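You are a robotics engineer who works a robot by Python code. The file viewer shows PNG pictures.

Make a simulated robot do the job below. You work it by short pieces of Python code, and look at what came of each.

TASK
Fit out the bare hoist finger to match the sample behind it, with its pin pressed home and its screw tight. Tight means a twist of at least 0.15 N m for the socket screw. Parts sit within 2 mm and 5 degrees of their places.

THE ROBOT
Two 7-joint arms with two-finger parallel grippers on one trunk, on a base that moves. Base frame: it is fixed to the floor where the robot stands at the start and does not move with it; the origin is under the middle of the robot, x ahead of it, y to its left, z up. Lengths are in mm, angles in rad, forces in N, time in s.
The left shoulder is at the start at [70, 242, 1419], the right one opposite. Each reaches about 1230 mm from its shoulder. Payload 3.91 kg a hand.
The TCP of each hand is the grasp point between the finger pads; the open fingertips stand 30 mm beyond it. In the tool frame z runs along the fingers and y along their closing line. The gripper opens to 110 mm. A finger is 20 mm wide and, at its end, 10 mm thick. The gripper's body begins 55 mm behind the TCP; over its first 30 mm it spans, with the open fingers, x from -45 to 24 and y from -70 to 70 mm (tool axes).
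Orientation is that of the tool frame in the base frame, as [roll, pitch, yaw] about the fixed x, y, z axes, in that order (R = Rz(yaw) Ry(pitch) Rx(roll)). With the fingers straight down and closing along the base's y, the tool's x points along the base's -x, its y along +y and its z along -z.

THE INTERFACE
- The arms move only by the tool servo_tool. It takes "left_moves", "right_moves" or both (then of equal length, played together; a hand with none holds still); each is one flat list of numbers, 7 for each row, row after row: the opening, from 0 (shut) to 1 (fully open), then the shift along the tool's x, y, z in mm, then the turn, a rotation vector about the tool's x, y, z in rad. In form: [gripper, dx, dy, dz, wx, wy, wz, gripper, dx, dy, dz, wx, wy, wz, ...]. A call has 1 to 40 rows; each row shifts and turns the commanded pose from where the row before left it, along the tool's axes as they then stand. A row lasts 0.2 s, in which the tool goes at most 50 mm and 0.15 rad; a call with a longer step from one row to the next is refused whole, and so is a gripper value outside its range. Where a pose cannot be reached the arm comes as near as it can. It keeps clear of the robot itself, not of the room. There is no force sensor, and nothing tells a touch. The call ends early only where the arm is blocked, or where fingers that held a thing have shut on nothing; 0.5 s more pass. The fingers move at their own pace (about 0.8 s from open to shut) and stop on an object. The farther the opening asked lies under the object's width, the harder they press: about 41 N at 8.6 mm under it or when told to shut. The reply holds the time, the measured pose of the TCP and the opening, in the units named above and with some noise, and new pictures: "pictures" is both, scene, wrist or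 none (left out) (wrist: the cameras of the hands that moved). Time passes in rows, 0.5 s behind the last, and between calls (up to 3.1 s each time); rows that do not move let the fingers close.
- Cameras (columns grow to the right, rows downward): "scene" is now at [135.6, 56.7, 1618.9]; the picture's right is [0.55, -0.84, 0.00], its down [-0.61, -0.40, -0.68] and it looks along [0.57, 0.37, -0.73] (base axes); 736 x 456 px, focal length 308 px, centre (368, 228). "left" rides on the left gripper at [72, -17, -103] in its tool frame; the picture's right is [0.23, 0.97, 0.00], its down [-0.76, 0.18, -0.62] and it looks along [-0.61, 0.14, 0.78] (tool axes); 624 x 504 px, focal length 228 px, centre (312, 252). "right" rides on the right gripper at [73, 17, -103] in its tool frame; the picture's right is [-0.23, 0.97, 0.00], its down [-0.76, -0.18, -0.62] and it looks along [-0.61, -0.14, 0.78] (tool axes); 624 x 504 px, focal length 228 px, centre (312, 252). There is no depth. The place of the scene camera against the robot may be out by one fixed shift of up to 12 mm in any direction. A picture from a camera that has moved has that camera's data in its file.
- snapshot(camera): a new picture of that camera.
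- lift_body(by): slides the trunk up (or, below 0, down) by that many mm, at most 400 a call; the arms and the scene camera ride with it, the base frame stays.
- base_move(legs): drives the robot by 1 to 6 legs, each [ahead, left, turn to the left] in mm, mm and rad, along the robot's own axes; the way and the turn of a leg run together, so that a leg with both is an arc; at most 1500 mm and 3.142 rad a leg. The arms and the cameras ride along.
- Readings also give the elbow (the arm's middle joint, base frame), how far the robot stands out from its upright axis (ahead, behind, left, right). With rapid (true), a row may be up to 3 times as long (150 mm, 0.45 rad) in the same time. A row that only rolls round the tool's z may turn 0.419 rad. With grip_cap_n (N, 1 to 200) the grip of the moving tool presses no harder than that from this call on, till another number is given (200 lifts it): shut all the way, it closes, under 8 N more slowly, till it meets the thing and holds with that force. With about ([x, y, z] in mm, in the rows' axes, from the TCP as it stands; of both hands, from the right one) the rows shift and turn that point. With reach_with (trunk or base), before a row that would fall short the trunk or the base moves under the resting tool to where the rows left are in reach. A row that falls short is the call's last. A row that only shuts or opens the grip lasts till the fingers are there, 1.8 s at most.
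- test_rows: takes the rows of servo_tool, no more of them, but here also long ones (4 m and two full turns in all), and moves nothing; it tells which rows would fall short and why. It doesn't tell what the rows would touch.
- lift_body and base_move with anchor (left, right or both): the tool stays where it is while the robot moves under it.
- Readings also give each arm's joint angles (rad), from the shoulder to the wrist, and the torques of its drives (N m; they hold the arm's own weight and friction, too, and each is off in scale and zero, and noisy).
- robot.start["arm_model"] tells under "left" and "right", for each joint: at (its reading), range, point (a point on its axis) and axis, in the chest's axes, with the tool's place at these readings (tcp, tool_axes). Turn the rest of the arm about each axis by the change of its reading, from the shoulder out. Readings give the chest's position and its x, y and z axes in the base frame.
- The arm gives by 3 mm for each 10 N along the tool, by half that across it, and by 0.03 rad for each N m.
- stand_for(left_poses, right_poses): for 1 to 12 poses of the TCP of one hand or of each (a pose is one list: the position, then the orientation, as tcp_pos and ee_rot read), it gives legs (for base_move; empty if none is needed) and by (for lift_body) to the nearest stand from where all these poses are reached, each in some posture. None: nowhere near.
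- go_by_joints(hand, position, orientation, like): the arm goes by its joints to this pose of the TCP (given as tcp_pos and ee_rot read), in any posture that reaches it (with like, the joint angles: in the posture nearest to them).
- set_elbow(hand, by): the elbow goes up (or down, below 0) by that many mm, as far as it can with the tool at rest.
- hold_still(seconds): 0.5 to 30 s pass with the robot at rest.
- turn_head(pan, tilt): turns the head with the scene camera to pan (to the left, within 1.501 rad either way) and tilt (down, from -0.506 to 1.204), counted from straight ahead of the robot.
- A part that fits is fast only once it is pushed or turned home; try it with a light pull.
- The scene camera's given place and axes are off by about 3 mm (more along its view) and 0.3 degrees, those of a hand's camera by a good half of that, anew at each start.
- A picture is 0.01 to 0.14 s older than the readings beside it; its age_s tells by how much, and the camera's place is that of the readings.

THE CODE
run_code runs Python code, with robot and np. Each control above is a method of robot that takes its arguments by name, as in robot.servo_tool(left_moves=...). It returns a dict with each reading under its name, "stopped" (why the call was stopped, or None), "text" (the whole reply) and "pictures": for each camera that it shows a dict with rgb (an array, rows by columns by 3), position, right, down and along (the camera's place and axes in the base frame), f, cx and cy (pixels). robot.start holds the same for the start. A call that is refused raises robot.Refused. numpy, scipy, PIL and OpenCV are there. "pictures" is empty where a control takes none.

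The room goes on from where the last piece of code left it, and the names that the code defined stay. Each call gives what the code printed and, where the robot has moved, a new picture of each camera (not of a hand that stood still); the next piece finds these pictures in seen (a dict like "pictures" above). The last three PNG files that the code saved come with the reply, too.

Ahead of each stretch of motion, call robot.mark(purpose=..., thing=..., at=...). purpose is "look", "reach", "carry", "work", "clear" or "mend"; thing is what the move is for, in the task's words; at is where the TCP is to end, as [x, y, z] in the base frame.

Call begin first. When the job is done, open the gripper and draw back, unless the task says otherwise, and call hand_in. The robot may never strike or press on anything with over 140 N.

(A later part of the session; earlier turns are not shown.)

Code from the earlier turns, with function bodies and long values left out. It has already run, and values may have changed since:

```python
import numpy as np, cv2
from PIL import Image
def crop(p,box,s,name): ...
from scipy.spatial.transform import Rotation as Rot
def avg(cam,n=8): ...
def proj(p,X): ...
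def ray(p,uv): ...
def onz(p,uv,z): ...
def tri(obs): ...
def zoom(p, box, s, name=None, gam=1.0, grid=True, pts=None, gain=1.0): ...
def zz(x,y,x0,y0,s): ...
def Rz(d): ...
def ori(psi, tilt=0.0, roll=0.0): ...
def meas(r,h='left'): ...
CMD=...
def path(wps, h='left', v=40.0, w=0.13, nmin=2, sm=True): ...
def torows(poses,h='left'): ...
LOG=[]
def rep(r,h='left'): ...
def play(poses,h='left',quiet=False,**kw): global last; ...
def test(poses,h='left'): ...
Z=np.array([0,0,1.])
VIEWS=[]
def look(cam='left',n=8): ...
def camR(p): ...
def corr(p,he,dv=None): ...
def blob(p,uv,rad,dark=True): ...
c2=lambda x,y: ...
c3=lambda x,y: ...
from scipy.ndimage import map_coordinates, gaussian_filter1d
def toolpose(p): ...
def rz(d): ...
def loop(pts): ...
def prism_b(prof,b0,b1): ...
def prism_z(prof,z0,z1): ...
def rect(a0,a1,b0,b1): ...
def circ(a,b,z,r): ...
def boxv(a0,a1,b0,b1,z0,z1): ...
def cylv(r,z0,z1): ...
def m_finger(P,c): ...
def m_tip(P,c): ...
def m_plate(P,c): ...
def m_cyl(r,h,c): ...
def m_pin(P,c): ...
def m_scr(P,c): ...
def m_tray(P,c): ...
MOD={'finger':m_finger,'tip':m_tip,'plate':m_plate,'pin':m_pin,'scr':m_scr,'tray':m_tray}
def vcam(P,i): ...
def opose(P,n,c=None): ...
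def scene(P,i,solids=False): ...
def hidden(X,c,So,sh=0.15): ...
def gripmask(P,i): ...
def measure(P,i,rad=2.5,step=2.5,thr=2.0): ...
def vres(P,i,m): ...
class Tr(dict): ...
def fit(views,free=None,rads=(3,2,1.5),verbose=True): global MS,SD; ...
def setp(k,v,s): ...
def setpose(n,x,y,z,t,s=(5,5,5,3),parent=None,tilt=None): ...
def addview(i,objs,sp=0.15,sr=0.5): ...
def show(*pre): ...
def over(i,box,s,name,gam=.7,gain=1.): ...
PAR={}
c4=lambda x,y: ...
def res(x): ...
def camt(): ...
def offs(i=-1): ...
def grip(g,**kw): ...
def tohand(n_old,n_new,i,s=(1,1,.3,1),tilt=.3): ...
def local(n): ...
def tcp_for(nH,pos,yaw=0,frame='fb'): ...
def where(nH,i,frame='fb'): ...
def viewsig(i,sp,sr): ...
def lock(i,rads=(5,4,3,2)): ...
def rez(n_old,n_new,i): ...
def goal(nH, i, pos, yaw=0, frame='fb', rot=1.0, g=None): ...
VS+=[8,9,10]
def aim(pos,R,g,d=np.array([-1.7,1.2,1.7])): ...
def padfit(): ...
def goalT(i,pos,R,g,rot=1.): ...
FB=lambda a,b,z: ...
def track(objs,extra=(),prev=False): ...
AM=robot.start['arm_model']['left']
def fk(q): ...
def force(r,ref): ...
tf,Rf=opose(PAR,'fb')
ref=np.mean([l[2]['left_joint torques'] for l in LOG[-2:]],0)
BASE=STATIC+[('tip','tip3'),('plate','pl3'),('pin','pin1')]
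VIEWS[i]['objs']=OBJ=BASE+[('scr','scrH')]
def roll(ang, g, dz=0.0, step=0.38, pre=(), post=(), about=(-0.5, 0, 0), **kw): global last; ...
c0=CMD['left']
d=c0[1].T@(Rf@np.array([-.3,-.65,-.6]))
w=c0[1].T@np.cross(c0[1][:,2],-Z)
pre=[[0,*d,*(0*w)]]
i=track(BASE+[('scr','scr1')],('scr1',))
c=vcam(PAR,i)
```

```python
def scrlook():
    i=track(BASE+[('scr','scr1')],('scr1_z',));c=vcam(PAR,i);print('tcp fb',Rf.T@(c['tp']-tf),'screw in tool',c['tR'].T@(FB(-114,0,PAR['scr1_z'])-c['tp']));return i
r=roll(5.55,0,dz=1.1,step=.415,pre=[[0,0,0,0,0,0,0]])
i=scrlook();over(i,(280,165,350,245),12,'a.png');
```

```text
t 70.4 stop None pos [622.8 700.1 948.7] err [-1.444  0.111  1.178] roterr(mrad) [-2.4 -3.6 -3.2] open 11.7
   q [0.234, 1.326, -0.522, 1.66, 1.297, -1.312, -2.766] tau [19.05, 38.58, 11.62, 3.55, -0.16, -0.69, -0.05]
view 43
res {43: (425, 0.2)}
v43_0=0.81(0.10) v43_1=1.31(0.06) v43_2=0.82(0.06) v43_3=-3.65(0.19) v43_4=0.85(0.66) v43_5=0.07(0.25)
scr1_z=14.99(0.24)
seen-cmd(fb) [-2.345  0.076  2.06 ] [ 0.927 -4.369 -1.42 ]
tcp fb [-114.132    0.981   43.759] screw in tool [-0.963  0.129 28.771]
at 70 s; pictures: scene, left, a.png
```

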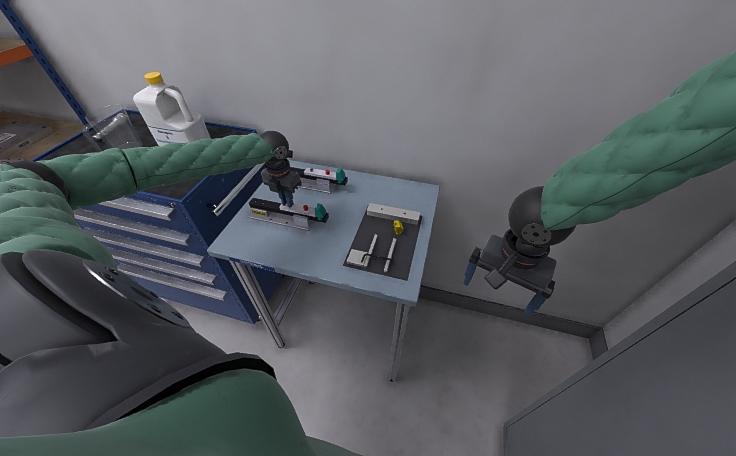

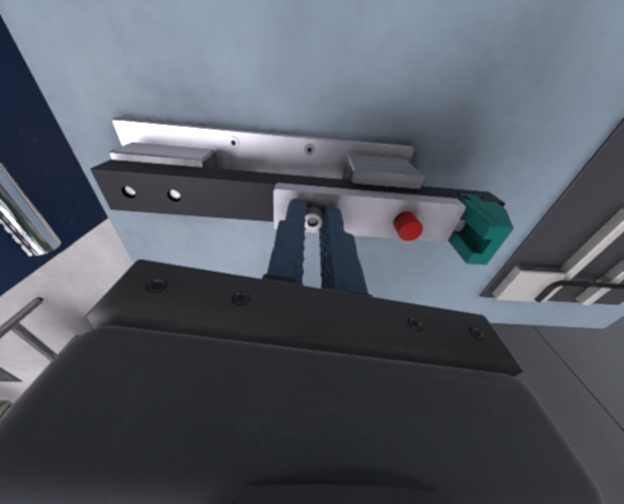

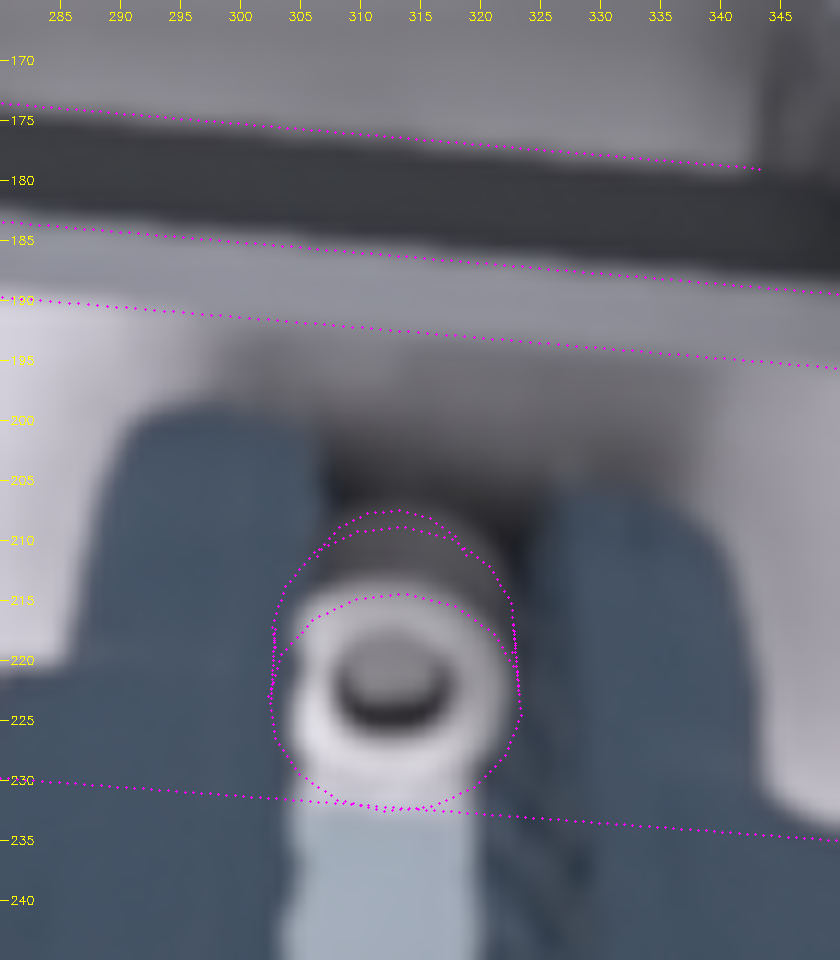

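```python
r=roll(-5.55,.22,dz=-.3,step=.415,pre=[[.22,0,0,0,0,0,0]])
setp('scr1_z',13.5,2);i=scrlook();a=over(i,(285,190,345,245),10,None)
r=roll(5.55,0,dz=1.1,step=.415,pre=[[0,0,0,0,0,0,0]])
setp('scr1_z',PAR['scr1_z']-1.1,.1);i=scrlook();b=over(i,(285,190,345,245),10,None)
Image.fromarray(np.hstack([a,b])).save('a.png')
```

```text
t 74.3 stop None pos [621.4 701.  947.8] err [-2.771  1.362 -0.022] roterr(mrad) [ 1.4 -5.   6. ] open 23.8
   q [0.024, 0.923, 0.086, 1.663, 0.923, -1.709, 2.597] tau [20.64, 37.4, 11.53, 10.02, -0.43, 0.04, -0.12]
view 44
res {44: (323, 0.26)}
v44_0=0.53(0.16) v44_1=1.35(0.19) v44_2=-0.89(0.11) v44_3=-1.74(1.19) v44_4=1.49(1.07) v44_5=1.54(0.49)
scr1_z=13.16(0.25)
seen-cmd(fb) [-2.554 -0.996  0.768] [ 3.706 -1.104  6.314]
tcp fb [-114.028   -0.264   42.767] screw in tool [ 0.109 -0.158 29.607]
t 78.2 stop None pos [621.7 699.8 947.6] err [-2.543 -0.188  0.878] roterr(mrad) [ 0.3 -1.1  3.8] open 12.2
   q [0.237, 1.325, -0.529, 1.66, 1.293, -1.312, -2.758] tau [22.31, 40.58, 14.99, 3.5, -0.56, 0.48, -0.06]
view 45
res {45: (424, 0.24)}
v45_0=0.60(0.10) v45_1=1.30(0.06) v45_2=-0.74(0.06) v45_3=-2.29(0.20) v45_4=0.86(0.67) v45_5=1.70(0.26)
scr1_z=12.04(0.10)
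seen-cmd(fb) [-2.375 -0.711  0.783] [-0.568 -0.639  6.029]
tcp fb [-114.162    0.193   41.682] screw in tool [-0.121  0.145 29.647]
at 78 s; pictures: scene, a.png
```

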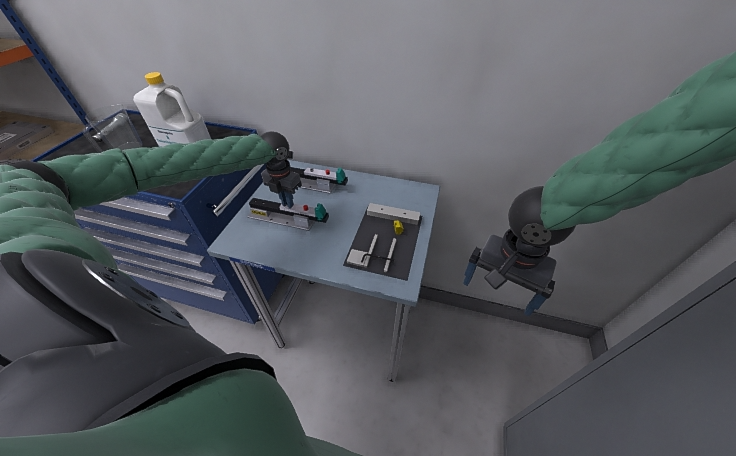

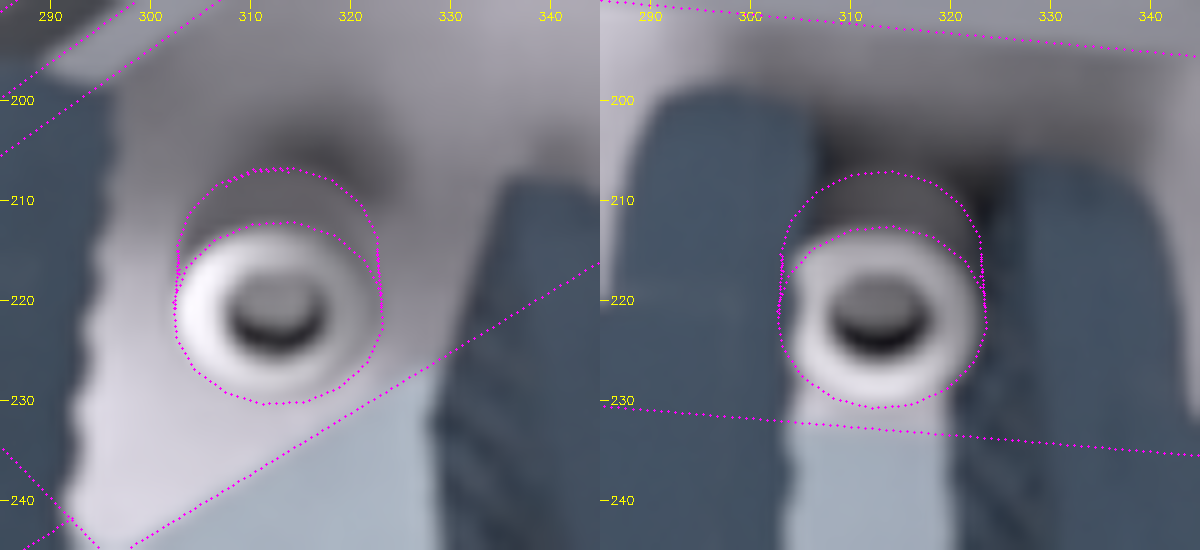

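```python
r=roll(-5.55,.22,dz=-1.9,step=.415,pre=[[.22,0,0,0,0,0,0]])
setp('scr1_z',12,2);i=scrlook();a=over(i,(285,190,345,245),10,None)
r=roll(5.55,0,dz=1.1,step=.415,pre=[[0,0,0,0,0,0,0]])
setp('scr1_z',PAR['scr1_z']-1.1,.1);i=scrlook();b=over(i,(285,190,345,245),10,None)
Image.fromarray(np.hstack([a,b])).save('a.png')
```

```text
t 82.0 stop None pos [622.  698.5 948.4] err [-2.172 -1.139 -0.222] roterr(mrad) [0.8 3.7 3. ] open 24.1
   q [0.028, 0.937, 0.068, 1.66, 0.937, -1.703, 2.604] tau [20.93, 37.35, 11.47, 9.13, -0.5, -0.12, -0.16]
view 46
res {46: (336, 0.29)}
v46_0=0.70(0.15) v46_1=0.60(0.17) v46_2=-0.31(0.11) v46_3=-3.97(1.10) v46_4=2.77(1.01) v46_5=0.85(0.48)
scr1_z=12.33(0.26)
seen-cmd(fb) [-1.935 -0.527  0.552] [-7.055  0.314  3.597]
tcp fb [-113.408    0.206   43.352] screw in tool [-0.423 -0.426 31.026]
t 86.1 stop None pos [621.8 699.9 947.7] err [-2.444 -0.089  0.178] roterr(mrad) [-2.   0.5  0.8] open 11.1
   q [0.239, 1.328, -0.532, 1.662, 1.297, -1.311, -2.761] tau [22.45, 40.88, 14.57, 3.66, -0.83, 0.46, -0.09]
view 47
res {47: (424, 0.22)}
v47_0=1.27(0.10) v47_1=1.59(0.06) v47_2=-0.33(0.06) v47_3=-2.98(0.19) v47_4=-1.72(0.67) v47_5=2.01(0.26)
scr1_z=11.21(0.10)
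seen-cmd(fb) [-2.39  -0.732  0.32 ] [-0.809 -2.065  2.235]
tcp fb [-114.177    0.173   42.019] screw in tool [-0.095  0.112 30.814]
at 86 s; pictures: scene, a.png
```

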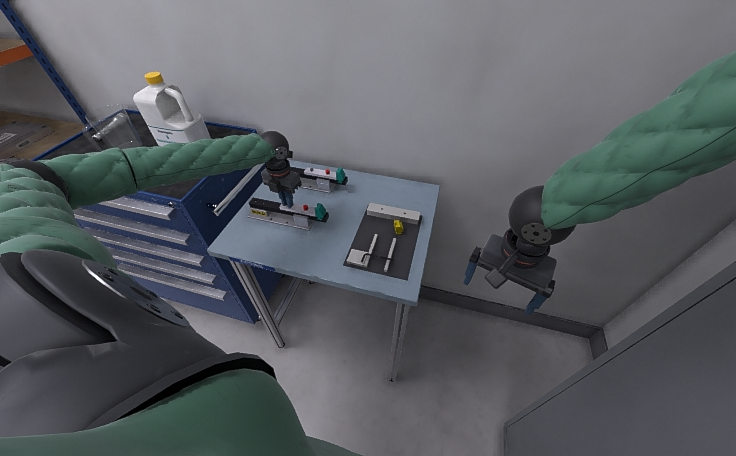

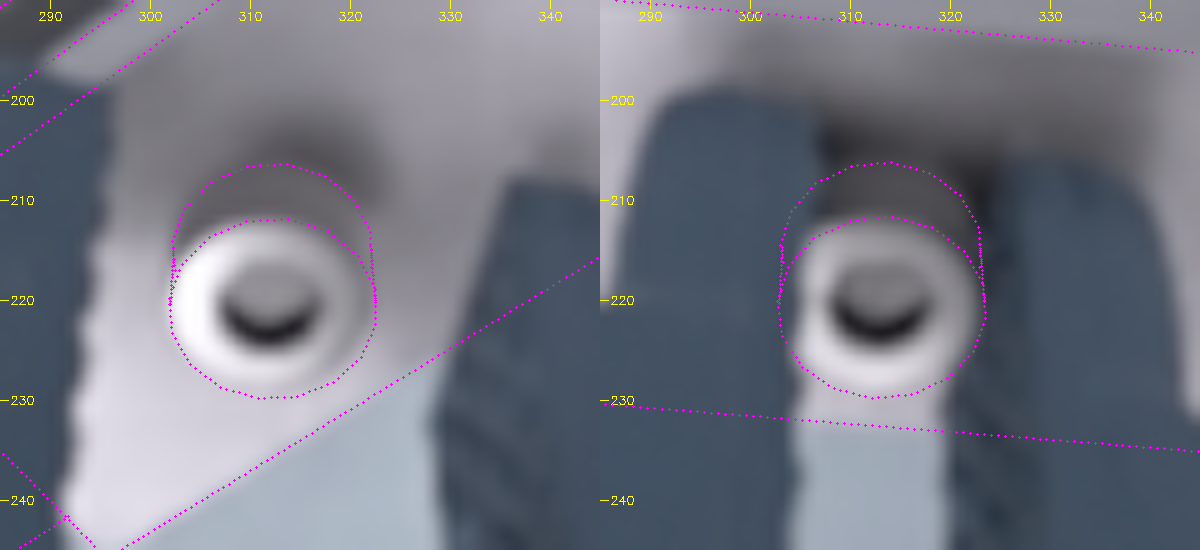

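```python
r=roll(-5.55,.22,dz=-1.2,step=.415,pre=[[.22,0,0,0,0,0,0]])
setp('scr1_z',11,2);i=scrlook();ims=[over(i,(290,195,335,240),7,None)]
for k,ang in enumerate((2.9,1.35,1.3)):
    r=roll(ang,0,dz=ang*.17,step=.415,pre=[[0,0,0,0,0,0,0]] if k==0 else [])
    setp('scr1_z',max(10,PAR['scr1_z']-ang*.2),.1);i=scrlook();ims.append(over(i,(290,195,335,240),7,None))
    if last['left_joint torques'][6]>0.04 or last['stopped']: break
Image.fromarray(np.hstack(ims)).save('a.png')
t7=[l[2]['left_joint torques'][6] for l in LOG[:34]];print(np.mean(t7),np.std(t7))
```

```text
t 89.9 stop None pos [622.  697.3 948.8] err [-2.172 -2.339  0.078] roterr(mrad) [-0.3  2.   6. ] open 24.6
   q [0.028, 0.955, 0.051, 1.66, 0.955, -1.689, 2.62] tau [20.51, 37.41, 12.05, 8.84, -0.47, -0.1, -0.16]
view 48
res {48: (334, 0.27)}
v48_0=-0.09(0.15) v48_1=1.15(0.18) v48_2=0.31(0.11) v48_3=-2.80(1.13) v48_4=3.89(1.05) v48_5=-0.57(0.49)
scr1_z=10.00(0.24)
seen-cmd(fb) [-1.535 -0.086  0.516] [-6.269 -0.096  6.249]
tcp fb [-113.009    0.647   43.416] screw in tool [-1.027 -0.354 33.418]
t 92.8 stop None pos [622.9 700.7 948. ] err [-0.378  0.629 -0.23 ] roterr(mrad) [-0.  -1.8 -1.2] open 11.3
   q [0.106, 1.251, -0.318, 1.663, 1.223, -1.396, -0.141] tau [20.16, 41.82, 13.76, 4.23, -0.67, -0.73, 0.01]
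view 49
res {49: (273, 0.21)}
v49_0=0.68(0.11) v49_1=0.54(0.10) v49_2=1.10(0.07) v49_3=1.94(0.28) v49_4=3.16(0.73) v49_5=1.03(0.24)
scr1_z=10.07(0.09)
seen-cmd(fb) [-1.742  0.248  0.482] [-0.223 -0.018 -0.045]
tcp fb [-113.894    0.255   42.889] screw in tool [ 0.239 -0.023 32.823]
t 94.2 stop None pos [622.5 701.5 947.7] err [-1.306  1.094 -0.299] roterr(mrad) [-4.6  4.2  4.8] open 11.8
   q [0.183, 1.299, -0.443, 1.656, 1.274, -1.347, -1.471] tau [21.84, 41.12, 13.73, 4.29, -0.66, -0.03, 0.08]
view 50
res {50: (267, 0.15)}
v50_0=0.77(0.16) v50_1=1.59(0.18) v50_2=-0.61(0.20) v50_3=-2.80(0.88) v50_4=-1.69(1.02) v50_5=-1.66(0.39)
scr1_z=9.99(0.09)
seen-cmd(fb) [-2.819 -0.113 -0.019] [-4.1   -6.519  4.054]
tcp fb [-115.134    0.498   42.158] screw in tool [-0.963  0.06  32.176]
-0.07147058823529412 0.03726947599350506
at 94 s; pictures: scene, left, a.png
```

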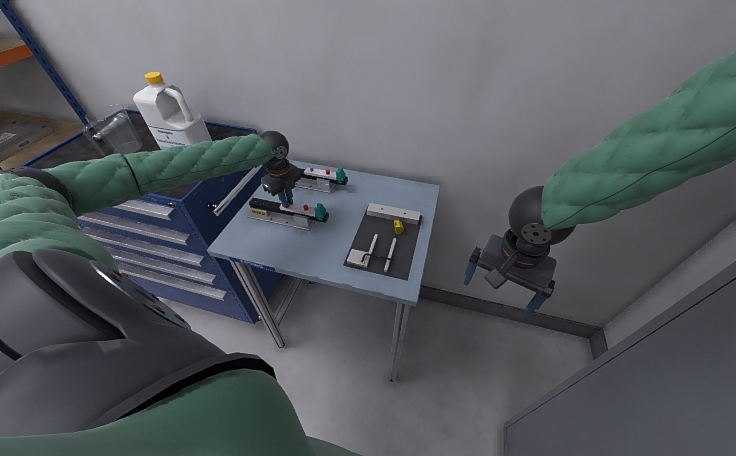

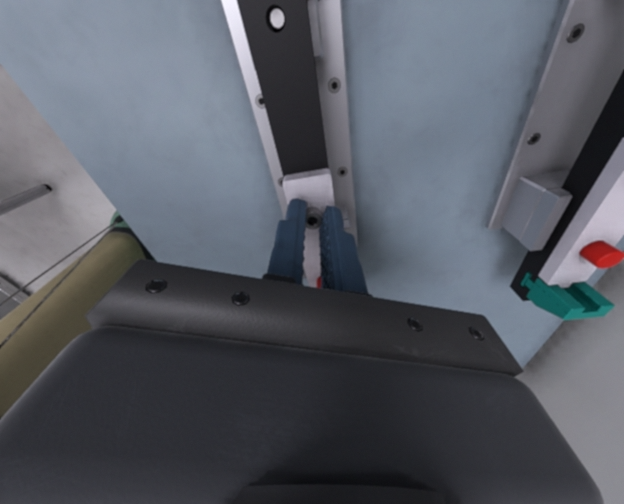

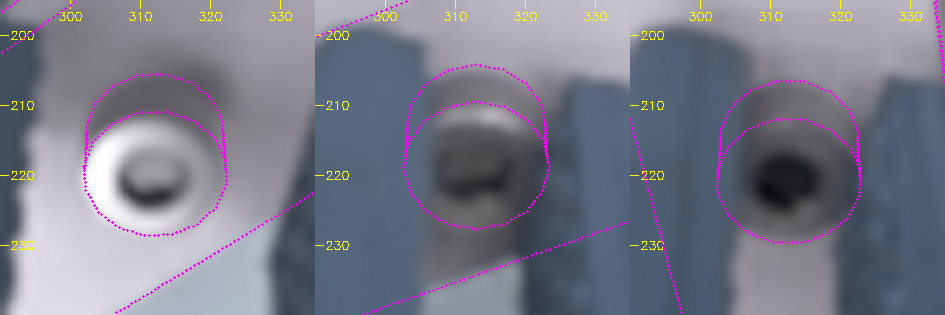

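```python
r=roll(0.5,0,dz=0,step=.25)
setp('scr1_z',10,.1);i=scrlook()
Image.fromarray(np.hstack([zoom(VIEWS[j],(297,203,329,235),14,None,.7) for j in (49,50,i)])).save('a.png')
zoom(VIEWS[13],(130,40,250,255),6,'b.png',.6,gain=1.3);zoom(VIEWS[5],(0,25,120,240),6,'c.png',.6,gain=1.3);
```

```text
t 95.1 stop None pos [623.  701.3 947.7] err [-1.037  0.981 -0.299] roterr(mrad) [3.5 2.7 1.8] open 11.9
   q [0.209, 1.312, -0.483, 1.66, 1.281, -1.333, -1.967] tau [19.82, 40.12, 13.18, 4.58, -0.27, -0.41, -0.01]
view 51
res {51: (210, 0.09)}
v51_0=0.70(0.20) v51_1=1.00(0.12) v51_2=1.43(0.23) v51_3=-1.11(0.79) v51_4=1.03(1.14) v51_5=-0.92(0.30)
scr1_z=10.01(0.10)
seen-cmd(fb) [-2.636  0.505  0.701] [-2.677  2.556 -0.736]
tcp fb [-114.799    1.31    42.877] screw in tool [-1.465 -0.039 32.871]
at 95 s; pictures: scene, left, a.png, b.png, c.png
```

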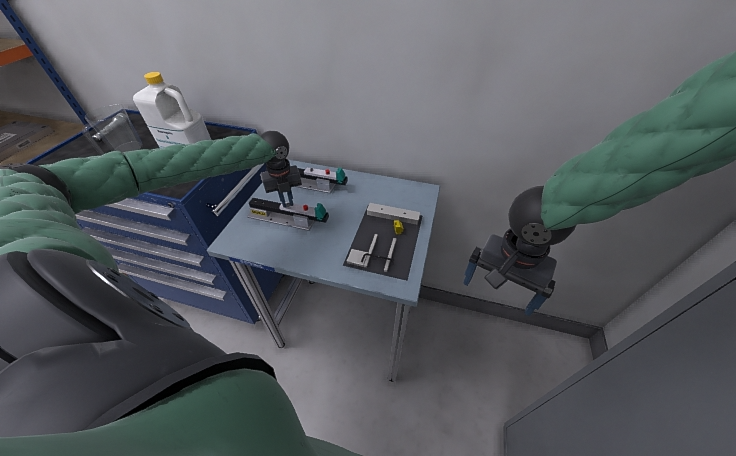

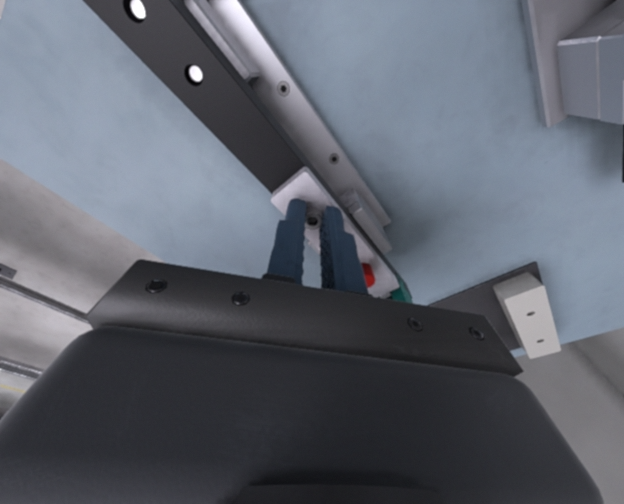

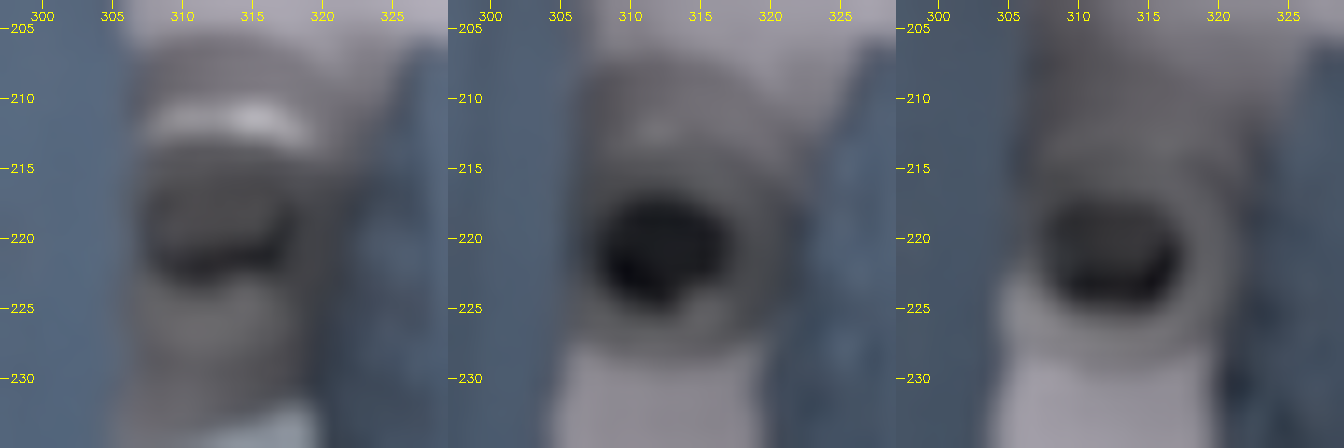

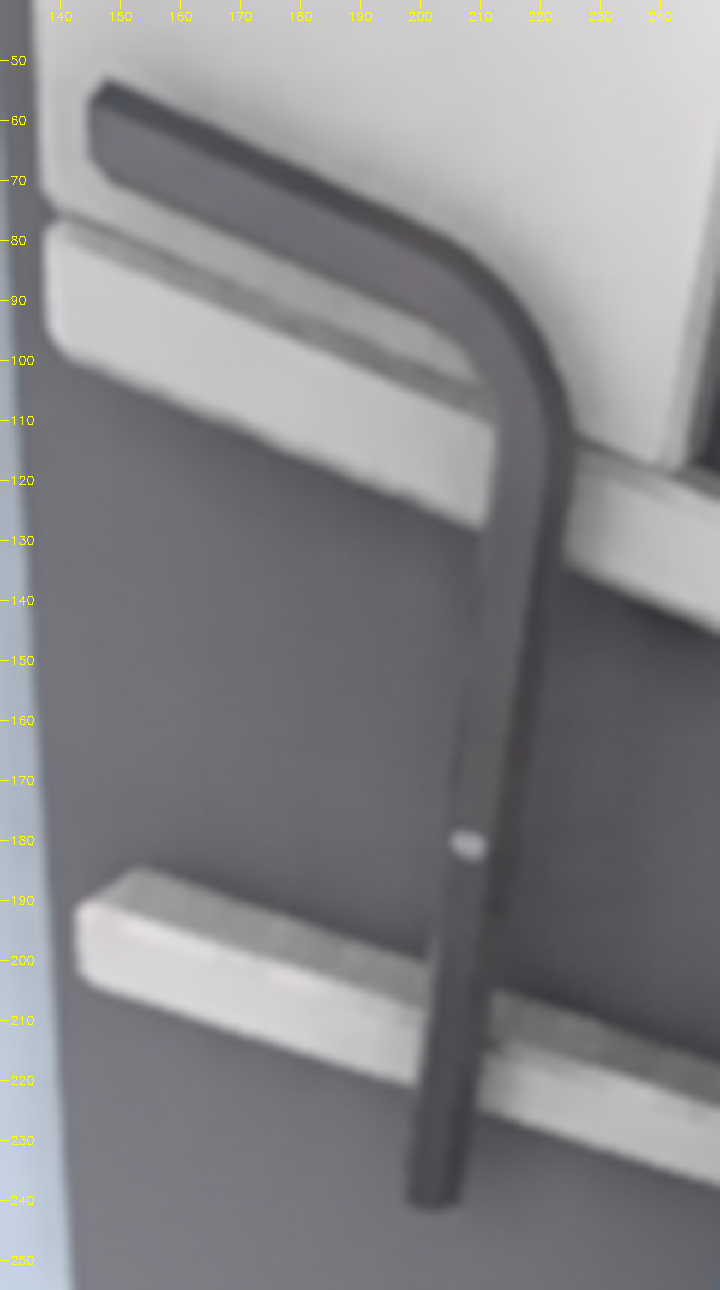

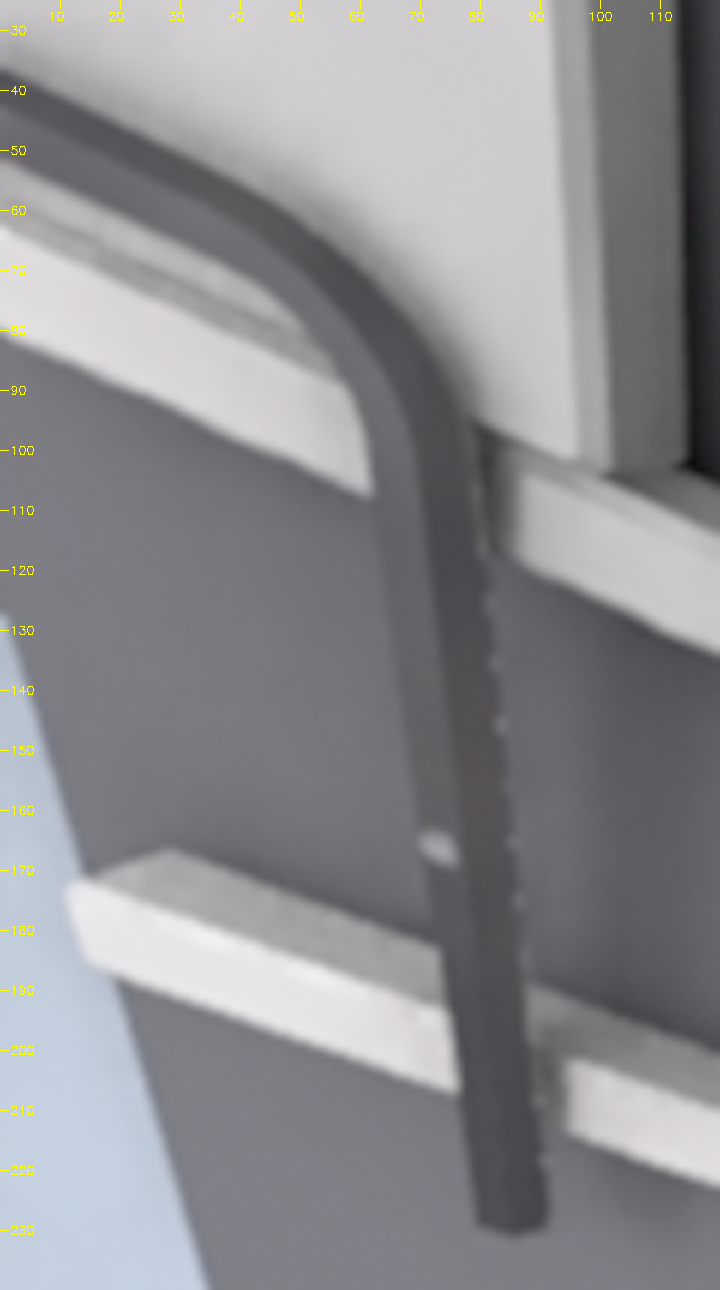

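```python
src2=r'''
def m_key(P,c):
    k,La,Ls,Rb=[P['K_'+x] for x in 'k La Ls Rb'.split()];rc=k/np.cos(np.pi/6)
    hx=[(rc*np.cos(t),rc*np.sin(t)) for t in np.arange(6)*np.pi/3]
    st=[((La,0),(0,1))]+[((Rb-Rb*np.sin(t),-Rb+Rb*np.cos(t)),(-np.sin(t),np.cos(t))) for t in np.linspace(0,np.pi/2,6)]+[((0,-Ls),(-1,0))]
    rings=[np.array([(p[0]+n[0]*u,p[1]+n[1]*u,z) for u,z in hx]) for p,n in st]
    E=loop(rings[0])+loop(rings[-1]);So=[]
    for A,B in zip(rings,rings[1:]): E+=list(np.stack([A,B],1));So.append(np.vstack([A,B]))
    return E,So
MOD['key']=m_key
def m_scrx(P,c):
    E,So=m_cyl(P['S_r'],P['S_h'],c);rc=P['S_k']/np.cos(np.pi/6)
    return E+loop([(rc*np.cos(t),rc*np.sin(t),P['S_h']+.4) for t in np.arange(6)*np.pi/3]),So
MOD['scrx']=m_scrx
'''
exec(src2)
tt,Rt=opose(PAR,'tray');c=vcam(PAR,13)
for uv in [zz(98,128,130,40,6),zz(434,1200,130,40,6),zz(528,500,130,40,6),zz(400,268,130,40,6)]: print(Rt.T@(onz(c,uv,tt[2]+15.9)-tt))
for k,v in dict(k=3,La=93,Ls=35.5,Rb=10).items(): setp('K_'+k,v,2 if k!='k' else .3)
setpose('key0',58,-228.5,15.9,0,s=(3,3,.5,3),parent='tray')
for j in (0,3,4,5,6,12,13,20,34): VIEWS[j]['objs']=[o for o in VIEWS[j]['objs'] if o[0]!='key']+[('key','key0')]
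fit([3,4,5,6,12,13,20,34],free=lambda k:k.startswith(('K_','key0')),rads=(5,4,3,2,1.5));fit(VS,rads=(1.5,1.2));show('K_','key0','R1','R2','Q_')
over(13,(130,40,250,255),6,'a.png',.6,1.3);over(20,(500,130,624,280),8,'b.png',.6,1.3);
```

```text
[  56.12  -263.839   15.9  ]
[ 148.188 -230.115   15.9  ]
[  68.851 -230.598   15.9  ]
[  56.293 -242.238   15.9  ]
res {3: (713, 0.09), 4: (488, 0.1), 5: (503, 0.12), 6: (486, 0.12), 12: (451, 0.08), 13: (451, 0.08), 20: (305, 0.18), 34: (264, 0.19)}
res {0: (429, 0.09), 2: (554, 0.14), 3: (706, 0.09), 4: (482, 0.1), 5: (492, 0.11), 6: (477, 0.11), 7: (193, 0.1), 8: (200, 0.12), 9: (221, 0.13), 10: (266, 0.15), 11: (255, 0.13), 12: (449, 0.08), 13: (445, 0.08), 14: (209, 0.15), 15: (268, 0.12), 19: (321, 0.1), 20: (301, 0.14), 33: (308, 0.13), 34: (242, 0.15)}
K_k=3.03(0.01) K_La=91.60(0.10) K_Ls=32.65(0.07) K_Rb=9.48(0.09)
key0_x=55.99(0.04) key0_y=-230.51(0.06) key0_z=15.86(0.07) key0_t=0.02(0.03)
R1_a0=63.87(0.05) R1_a1=73.35(0.05) R1_b0=-269.83(0.08) R1_b1=-140.67(0.09) R1_h=11.95(0.10)
R2_a0=125.99(0.05) R2_a1=135.89(0.06) R2_b0=-270.10(0.09) R2_b1=-140.05(0.11) R2_h=11.57(0.07)
Q_a0=10.17(0.15) Q_a1=63.10(0.07) Q_b0=-270.11(0.07) Q_b1=-219.98(0.06) Q_h=11.46(0.09)
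at 95 s; pictures: a.png, b.png
```

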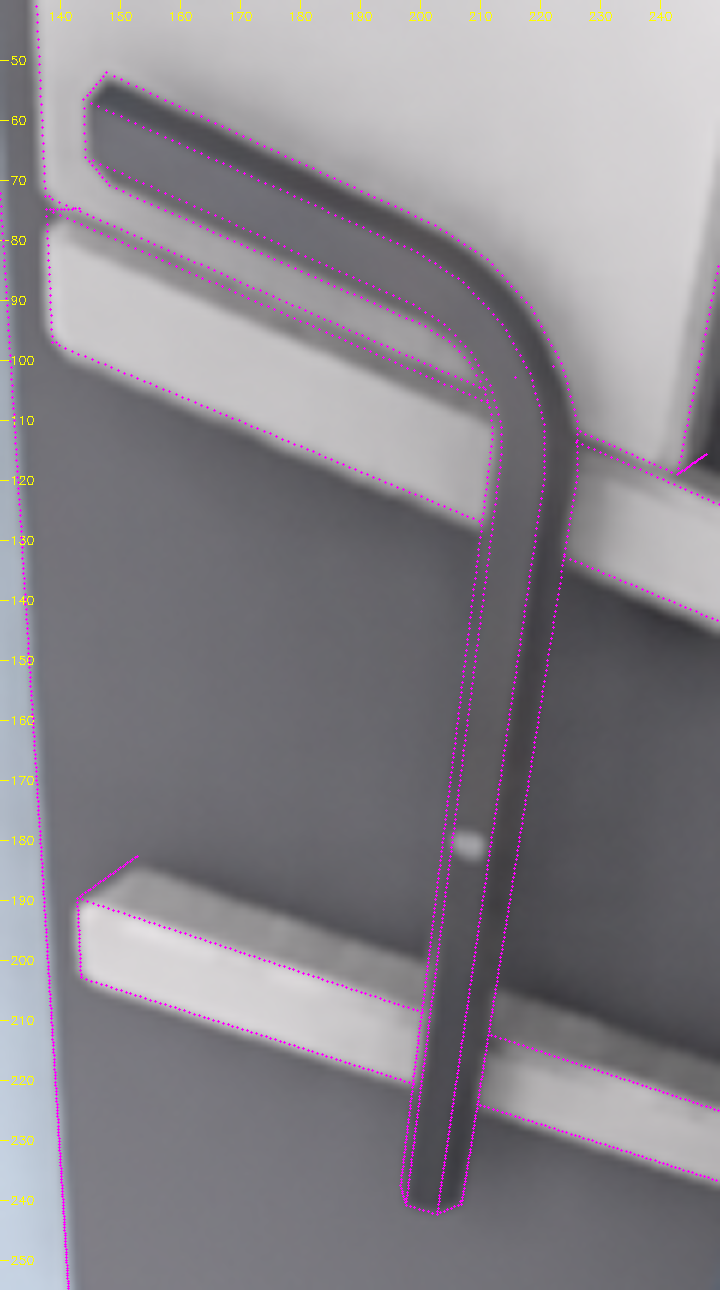

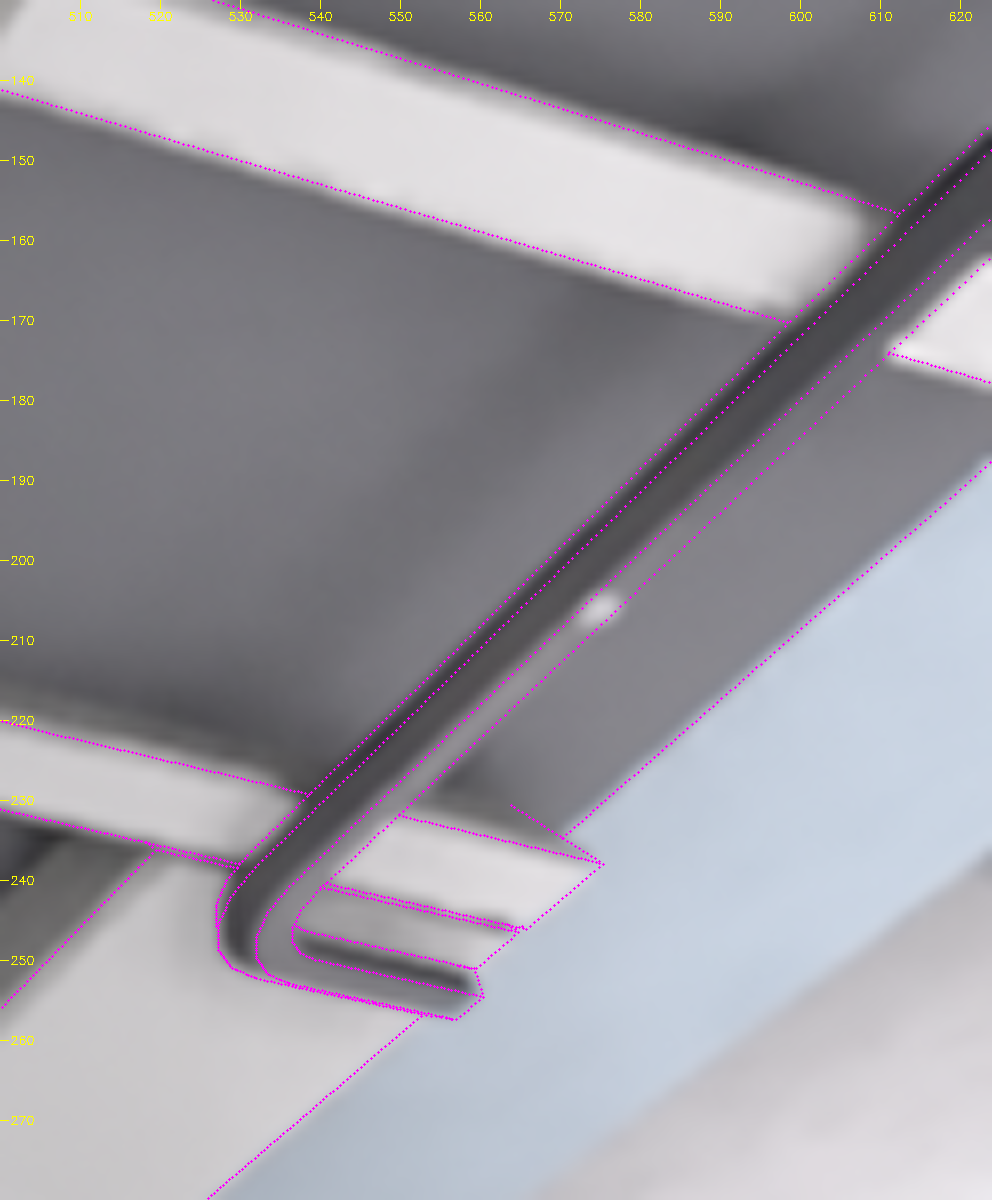

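```python
tf,Rf=opose(PAR,'fb')
def rx(d): return Rot.from_euler('x',d,degrees=True).as_matrix()
TK=np.array([[-1,0,0],[0,np.cos(np.pi/6),-.5],[0,-.5,-np.cos(np.pi/6)]]).T
pK=np.array([47.,0,0])-25.7*TK[:,2]
tk,Rk=opose(PAR,'key0');GK=(tk+Rk@pK,Rk@TK)
def ins_nom(phi,z):
    R=Rf@rz(phi)@rx(90);return FB(-114,0,z+PAR['K_Ls'])+R@pK,R@TK
c0=CMD['left']
W=FB(-114,0,0)-c0[1]@np.array([84,-20,0.]);W[2]=tf[2]+56;print(Rf.T@(W-tf))
test([[W,c0[1],.2],[GK[0]+30*Z,GK[1],.2],[*GK,.2],[GK[0]+60*Z,GK[1],0],[*ins_nom(50,30),0],[*ins_nom(50,13),0],[*ins_nom(20,13),0],[*ins_nom(-10,13),0],[*ins_nom(-40,13),0],[*ins_nom(-70,13),0]])
robot.mark(purpose='clear',thing='socket screw',at=(c0[0]+14*Z).round().tolist())
r=play([[c0[0],c0[1],.22],[c0[0]+7*Z,c0[1],.22],[c0[0]+14*Z,c0[1],.22]],quiet=True)
robot.mark(purpose='reach',thing='hex key',at=GK[0].round().tolist())
r=play(path([aim(W,c0[1],.2)],v=28))
setpose('scr1',-114,0,10,0,s=(.2,.2,.3,0),parent='fb')
i=track(BASE+[('scr','scr1'),('key','key0')],('scr1',));iS=i
VIEWS[i]['rgbf']=avg('left',40)['rgbf']
def rectify(i,X0,Ra,half=9,s=40):
    c=vcam(PAR,i);g=(np.arange(2*half*s)+.5)/s-half;A,B=np.meshgrid(g,-g)
    uv=proj(c,X0+A[...,None]*Ra[:,0]+B[...,None]*Ra[:,1])
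    return map_coordinates(VIEWS[i]['rgbf'].mean(2),[uv[...,1]-.5,uv[...,0]-.5],order=3)
def nrm(a): return np.uint8(255*(a-a.min())/(a.max()-a.min()))
t0_,_=opose(PAR,'scr0')
Image.fromarray(np.hstack([nrm(rectify(i,FB(-114,0,17.7),Rf,9,30)),nrm(rectify(21,t0_+7.7*Z,Rf,9,30))])).save('a.png')
```

```text
[-46.693 -54.09   56.   ]
every row is in reach
t 97.9 stop None pos [590.  621.6 960.4] err [-2.677  1.306  0.26 ] roterr(mrad) [ 4.6  4.4 -0.2] open 20.9
   q [0.159, 1.354, -0.492, 1.855, 1.257, -1.325, -1.785] tau [20.73, 38.03, 13.88, 4.2, -0.38, -0.13, -0.11]
view 52
res {52: (310, 0.21)}
v52_0=1.02(0.10) v52_1=1.32(0.10) v52_2=0.95(0.10) v52_3=-3.21(0.55) v52_4=0.23(0.68) v52_5=-0.56(0.23)
scr1_x=-113.76(0.08) scr1_y=0.37(0.07) scr1_z=10.06(0.29) scr1_t=0.00(0.00)
seen-cmd(fb) [-4.119 -1.18   1.059] [-4.291  2.384 -1.83 ]
at 98 s; pictures: scene, left, a.png
```

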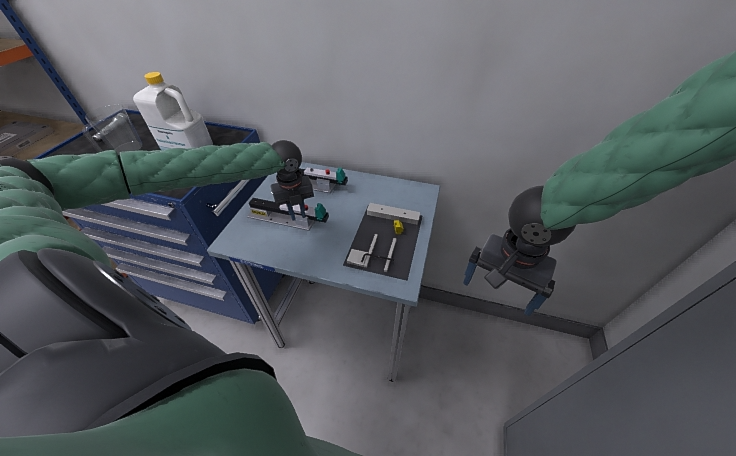

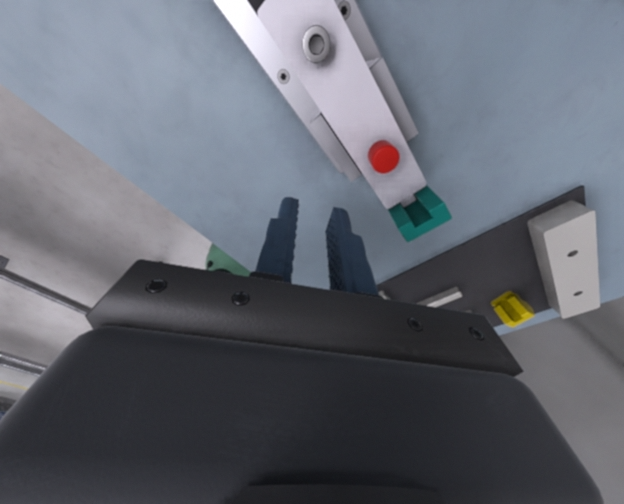

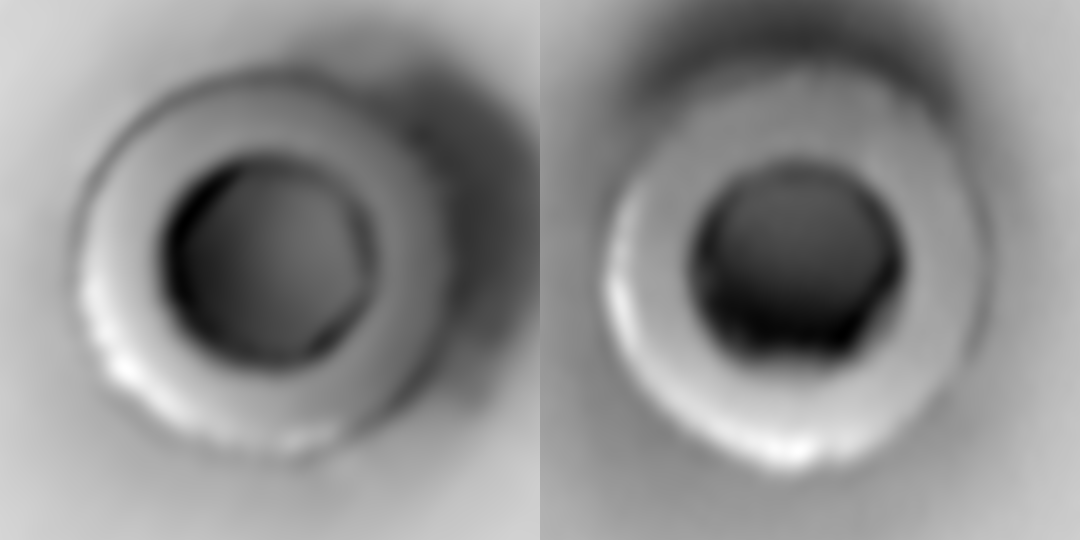

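```python
def hexang(i,X0,Ra,name=None):
    s=40;im=rectify(i,X0,Ra,6,s);th=np.radians(np.arange(360))
    from scipy.ndimage import gaussian_laplace
    lg=gaussian_laplace(np.log(im+10),6)
    for rr in (2.2,2.5,2.8,3.0,3.2,3.5):
        v=map_coordinates(lg,[6*s-.5-rr*s*np.sin(th),6*s-.5+rr*s*np.cos(th)],order=1)
        h=[(v*np.exp(1j*k*th)).mean() for k in (4,5,6,7,8)];print(rr,np.round(np.abs(h)*1e5,1),'phase',round(np.degrees(np.angle(h[2]))/6%60,1))
    if name: Image.fromarray(np.hstack([nrm(im),nrm(-lg)])).resize((1440,720)).save(name)
hexang(iS,FB(-114,0.3,17.7),Rf,'a.png')
hexang(21,t0_+7.7*Z+Rf@np.array([-.45,.15,0]),Rf)
```

```text
2.2 [4.1 2.2 3.7 0.6 0.5] phase 45.5
2.5 [6.7 1.7 4.4 4.1 3.1] phase 41.7
2.8 [ 2.6  7.6 13.1  7.   6.5] phase 18.0
3.0 [13.4  7.1 20.5  0.2  4.3] phase 14.4
3.2 [14.   7.9 12.1  9.8  7. ] phase 9.7
3.5 [3.6 7.  5.6 2.3 5.6] phase 45.0
2.2 [4.9 2.  0.6 2.4 3.5] phase 15.2
2.5 [ 4.5 11.6  4.8  7.   5.6] phase 21.1
2.8 [13.3 12.8  4.1 11.5 15.8] phase 55.2
3.0 [ 2.9 23.6 15.1 22.9 24.2] phase 52.0
3.2 [ 7.7 26.5 14.8 16.8 14.8] phase 53.0
3.5 [7.  4.8 5.4 5.1 4.8] phase 0.7
at 98 s; pictures: a.png
```

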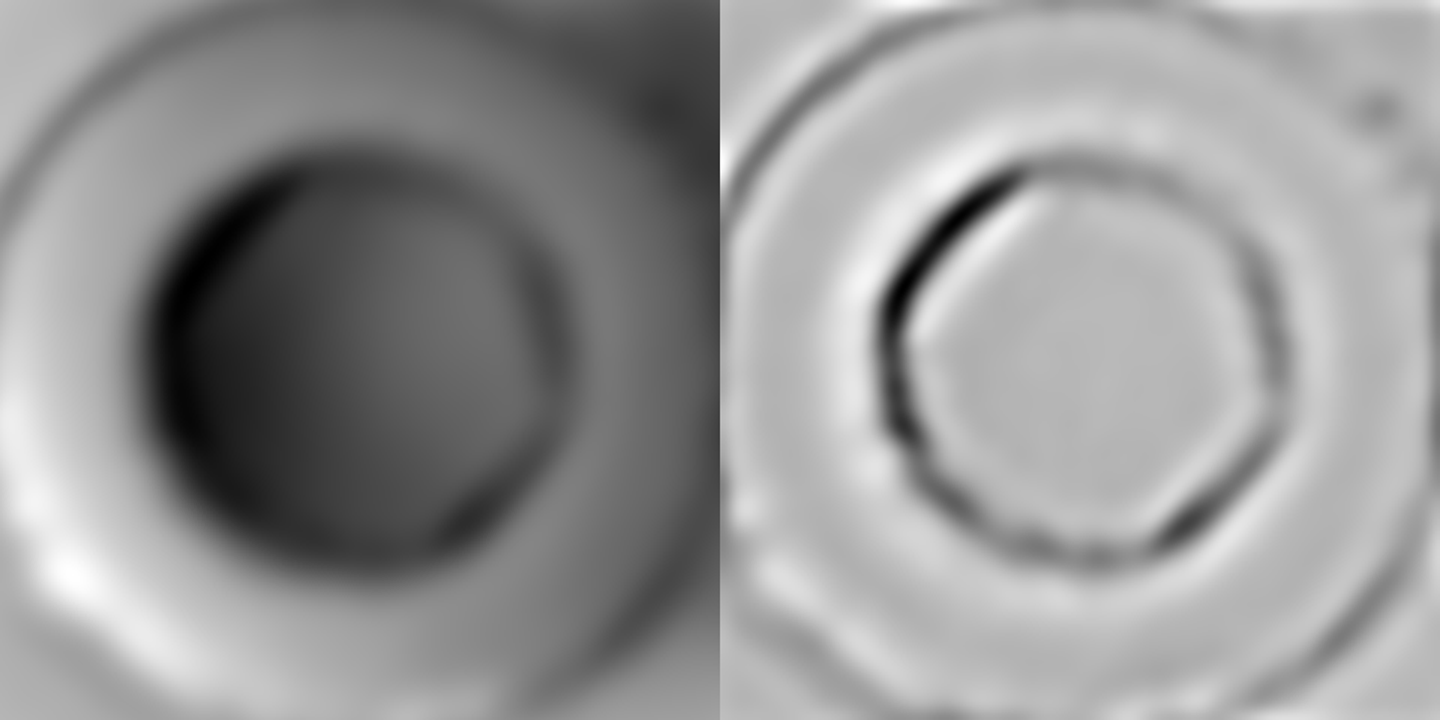

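```python
def fkw(q):
    p,R,ax,pt=fk(q);C=np.array(last['chest axes']).T;o=np.array(last['chest position'])
    return o+C@p,C@R,ax@C.T,pt@C.T+o
def simik(poses,q=None,every=False):
    q=np.array(last['left_joint angles']) if q is None else q.copy();rg=np.array(AM['range'])
    for P_,R_,*_ in poses:
        for it in range(200):
            p,R,ax,pt=fkw(q);e=np.concatenate([(P_-p)/1000,.3*Rot.from_matrix(R_@R.T).as_rotvec()])
            if np.linalg.norm(e)<1e-4: break
            J=np.vstack([np.cross(ax,p-pt).T/1000,.3*ax.T]);e*=min(1,.01/np.linalg.norm(e))
            q=np.clip(q+J.T@np.linalg.solve(J@J.T+1e-5*np.eye(6),e),rg[:,0]+.05,rg[:,1]-.05)
        print(q.round(2),'elbow',pt[3].round(),'wrist',pt[5].round(),it)
    return q
q=simik([(GK[0]+30*Z,GK[1]),GK,(GK[0]+60*Z,GK[1])])
for ph in (44,-16):
    print(ph);simik([ins_nom(ph,30),ins_nom(ph-20,13),ins_nom(ph-45,13)],q)
    for d in (0,10,25):
        p,R=ins_nom(ph-d,12.5)
        X=np.array([FB(a,b,z) for a,z in((-12,35),(2,35),(14,12),(22,0)) for b in np.linspace(-15,15,7)]+[FB(-50+8*np.cos(t),8*np.sin(t),23.4) for t in np.arange(12)*np.pi/6]);Y=(X-p)@R
        f=lambda lo,hi:np.linalg.norm(np.maximum(0,np.maximum(np.array(lo)-Y,Y-np.array(hi))),axis=1).min().round(1)
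        print('  clear body',f((-45,-70,-85),(24,70,-55)),'fingers',f((-10,-13,-55),(10,13,31)),f((-11,-22,-55),(11,22,5)))
c=vcam(PAR,iS)
for uv in((137,260),(486,314)):
    d=c['tR'].T@ray(c,uv);o=c['tR'].T@(c['position']-c['tp']);print(o+d*(24-o[0])/d[0])
```

```text
[ 0.52  0.78 -0.68  1.65  1.32 -1.96 -0.65] elbow [ 293.  608. 1086.] wrist [ 740.  383. 1086.] 67
[ 0.51  0.77 -0.7   1.61  1.29 -1.92 -0.69] elbow [ 290.  602. 1078.] wrist [ 740.  383. 1056.] 3
[ 0.57  0.82 -0.72  1.68  1.38 -1.96 -0.62] elbow [ 300.  622. 1107.] wrist [ 740.  383. 1116.] 31
44
[ 0.26  1.21 -0.7   1.9   0.04 -1.49  0.26] elbow [ 151.  741. 1222.] wrist [ 574.  515. 1076.] 61
[ 0.17  1.34 -0.75  1.95 -0.05 -1.15  0.26] elbow [ 121.  763. 1279.] wrist [ 513.  543. 1059.] 12
[ 0.07  1.51 -0.79  1.96 -0.29 -0.7   0.37] elbow [ 100.  781. 1363.] wrist [ 457.  604. 1059.] 14
  clear body 6.6 fingers 24.2 15.2
  clear body 18.8 fingers 19.7 13.1
  clear body 42.7 fingers 12.5 13.1
-16
[-0.14  1.63 -0.65  1.95 -0.63 -0.45  0.64] elbow [ 100.  783. 1422.] wrist [ 437.  651. 1076.] 59
[-0.08  1.64 -0.75  1.82 -1.82 -0.29  1.63] elbow [  97.  784. 1427.] wrist [ 431.  717. 1059.] 12
[-0.59  1.66 -0.26  1.64 -2.81 -0.62  2.39] elbow [ 122.  782. 1432.] wrist [ 455.  797. 1059.] 65
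  clear body 98.2 fingers 14.4 40.2
  clear body 109.0 fingers 23.0 49.0
  clear body 121.1 fingers 35.1 61.1
[ 24.    -54.083 -57.271]
[ 24.     53.856 -56.273]
at 98 s; pictures: none, as the robot has not moved
```

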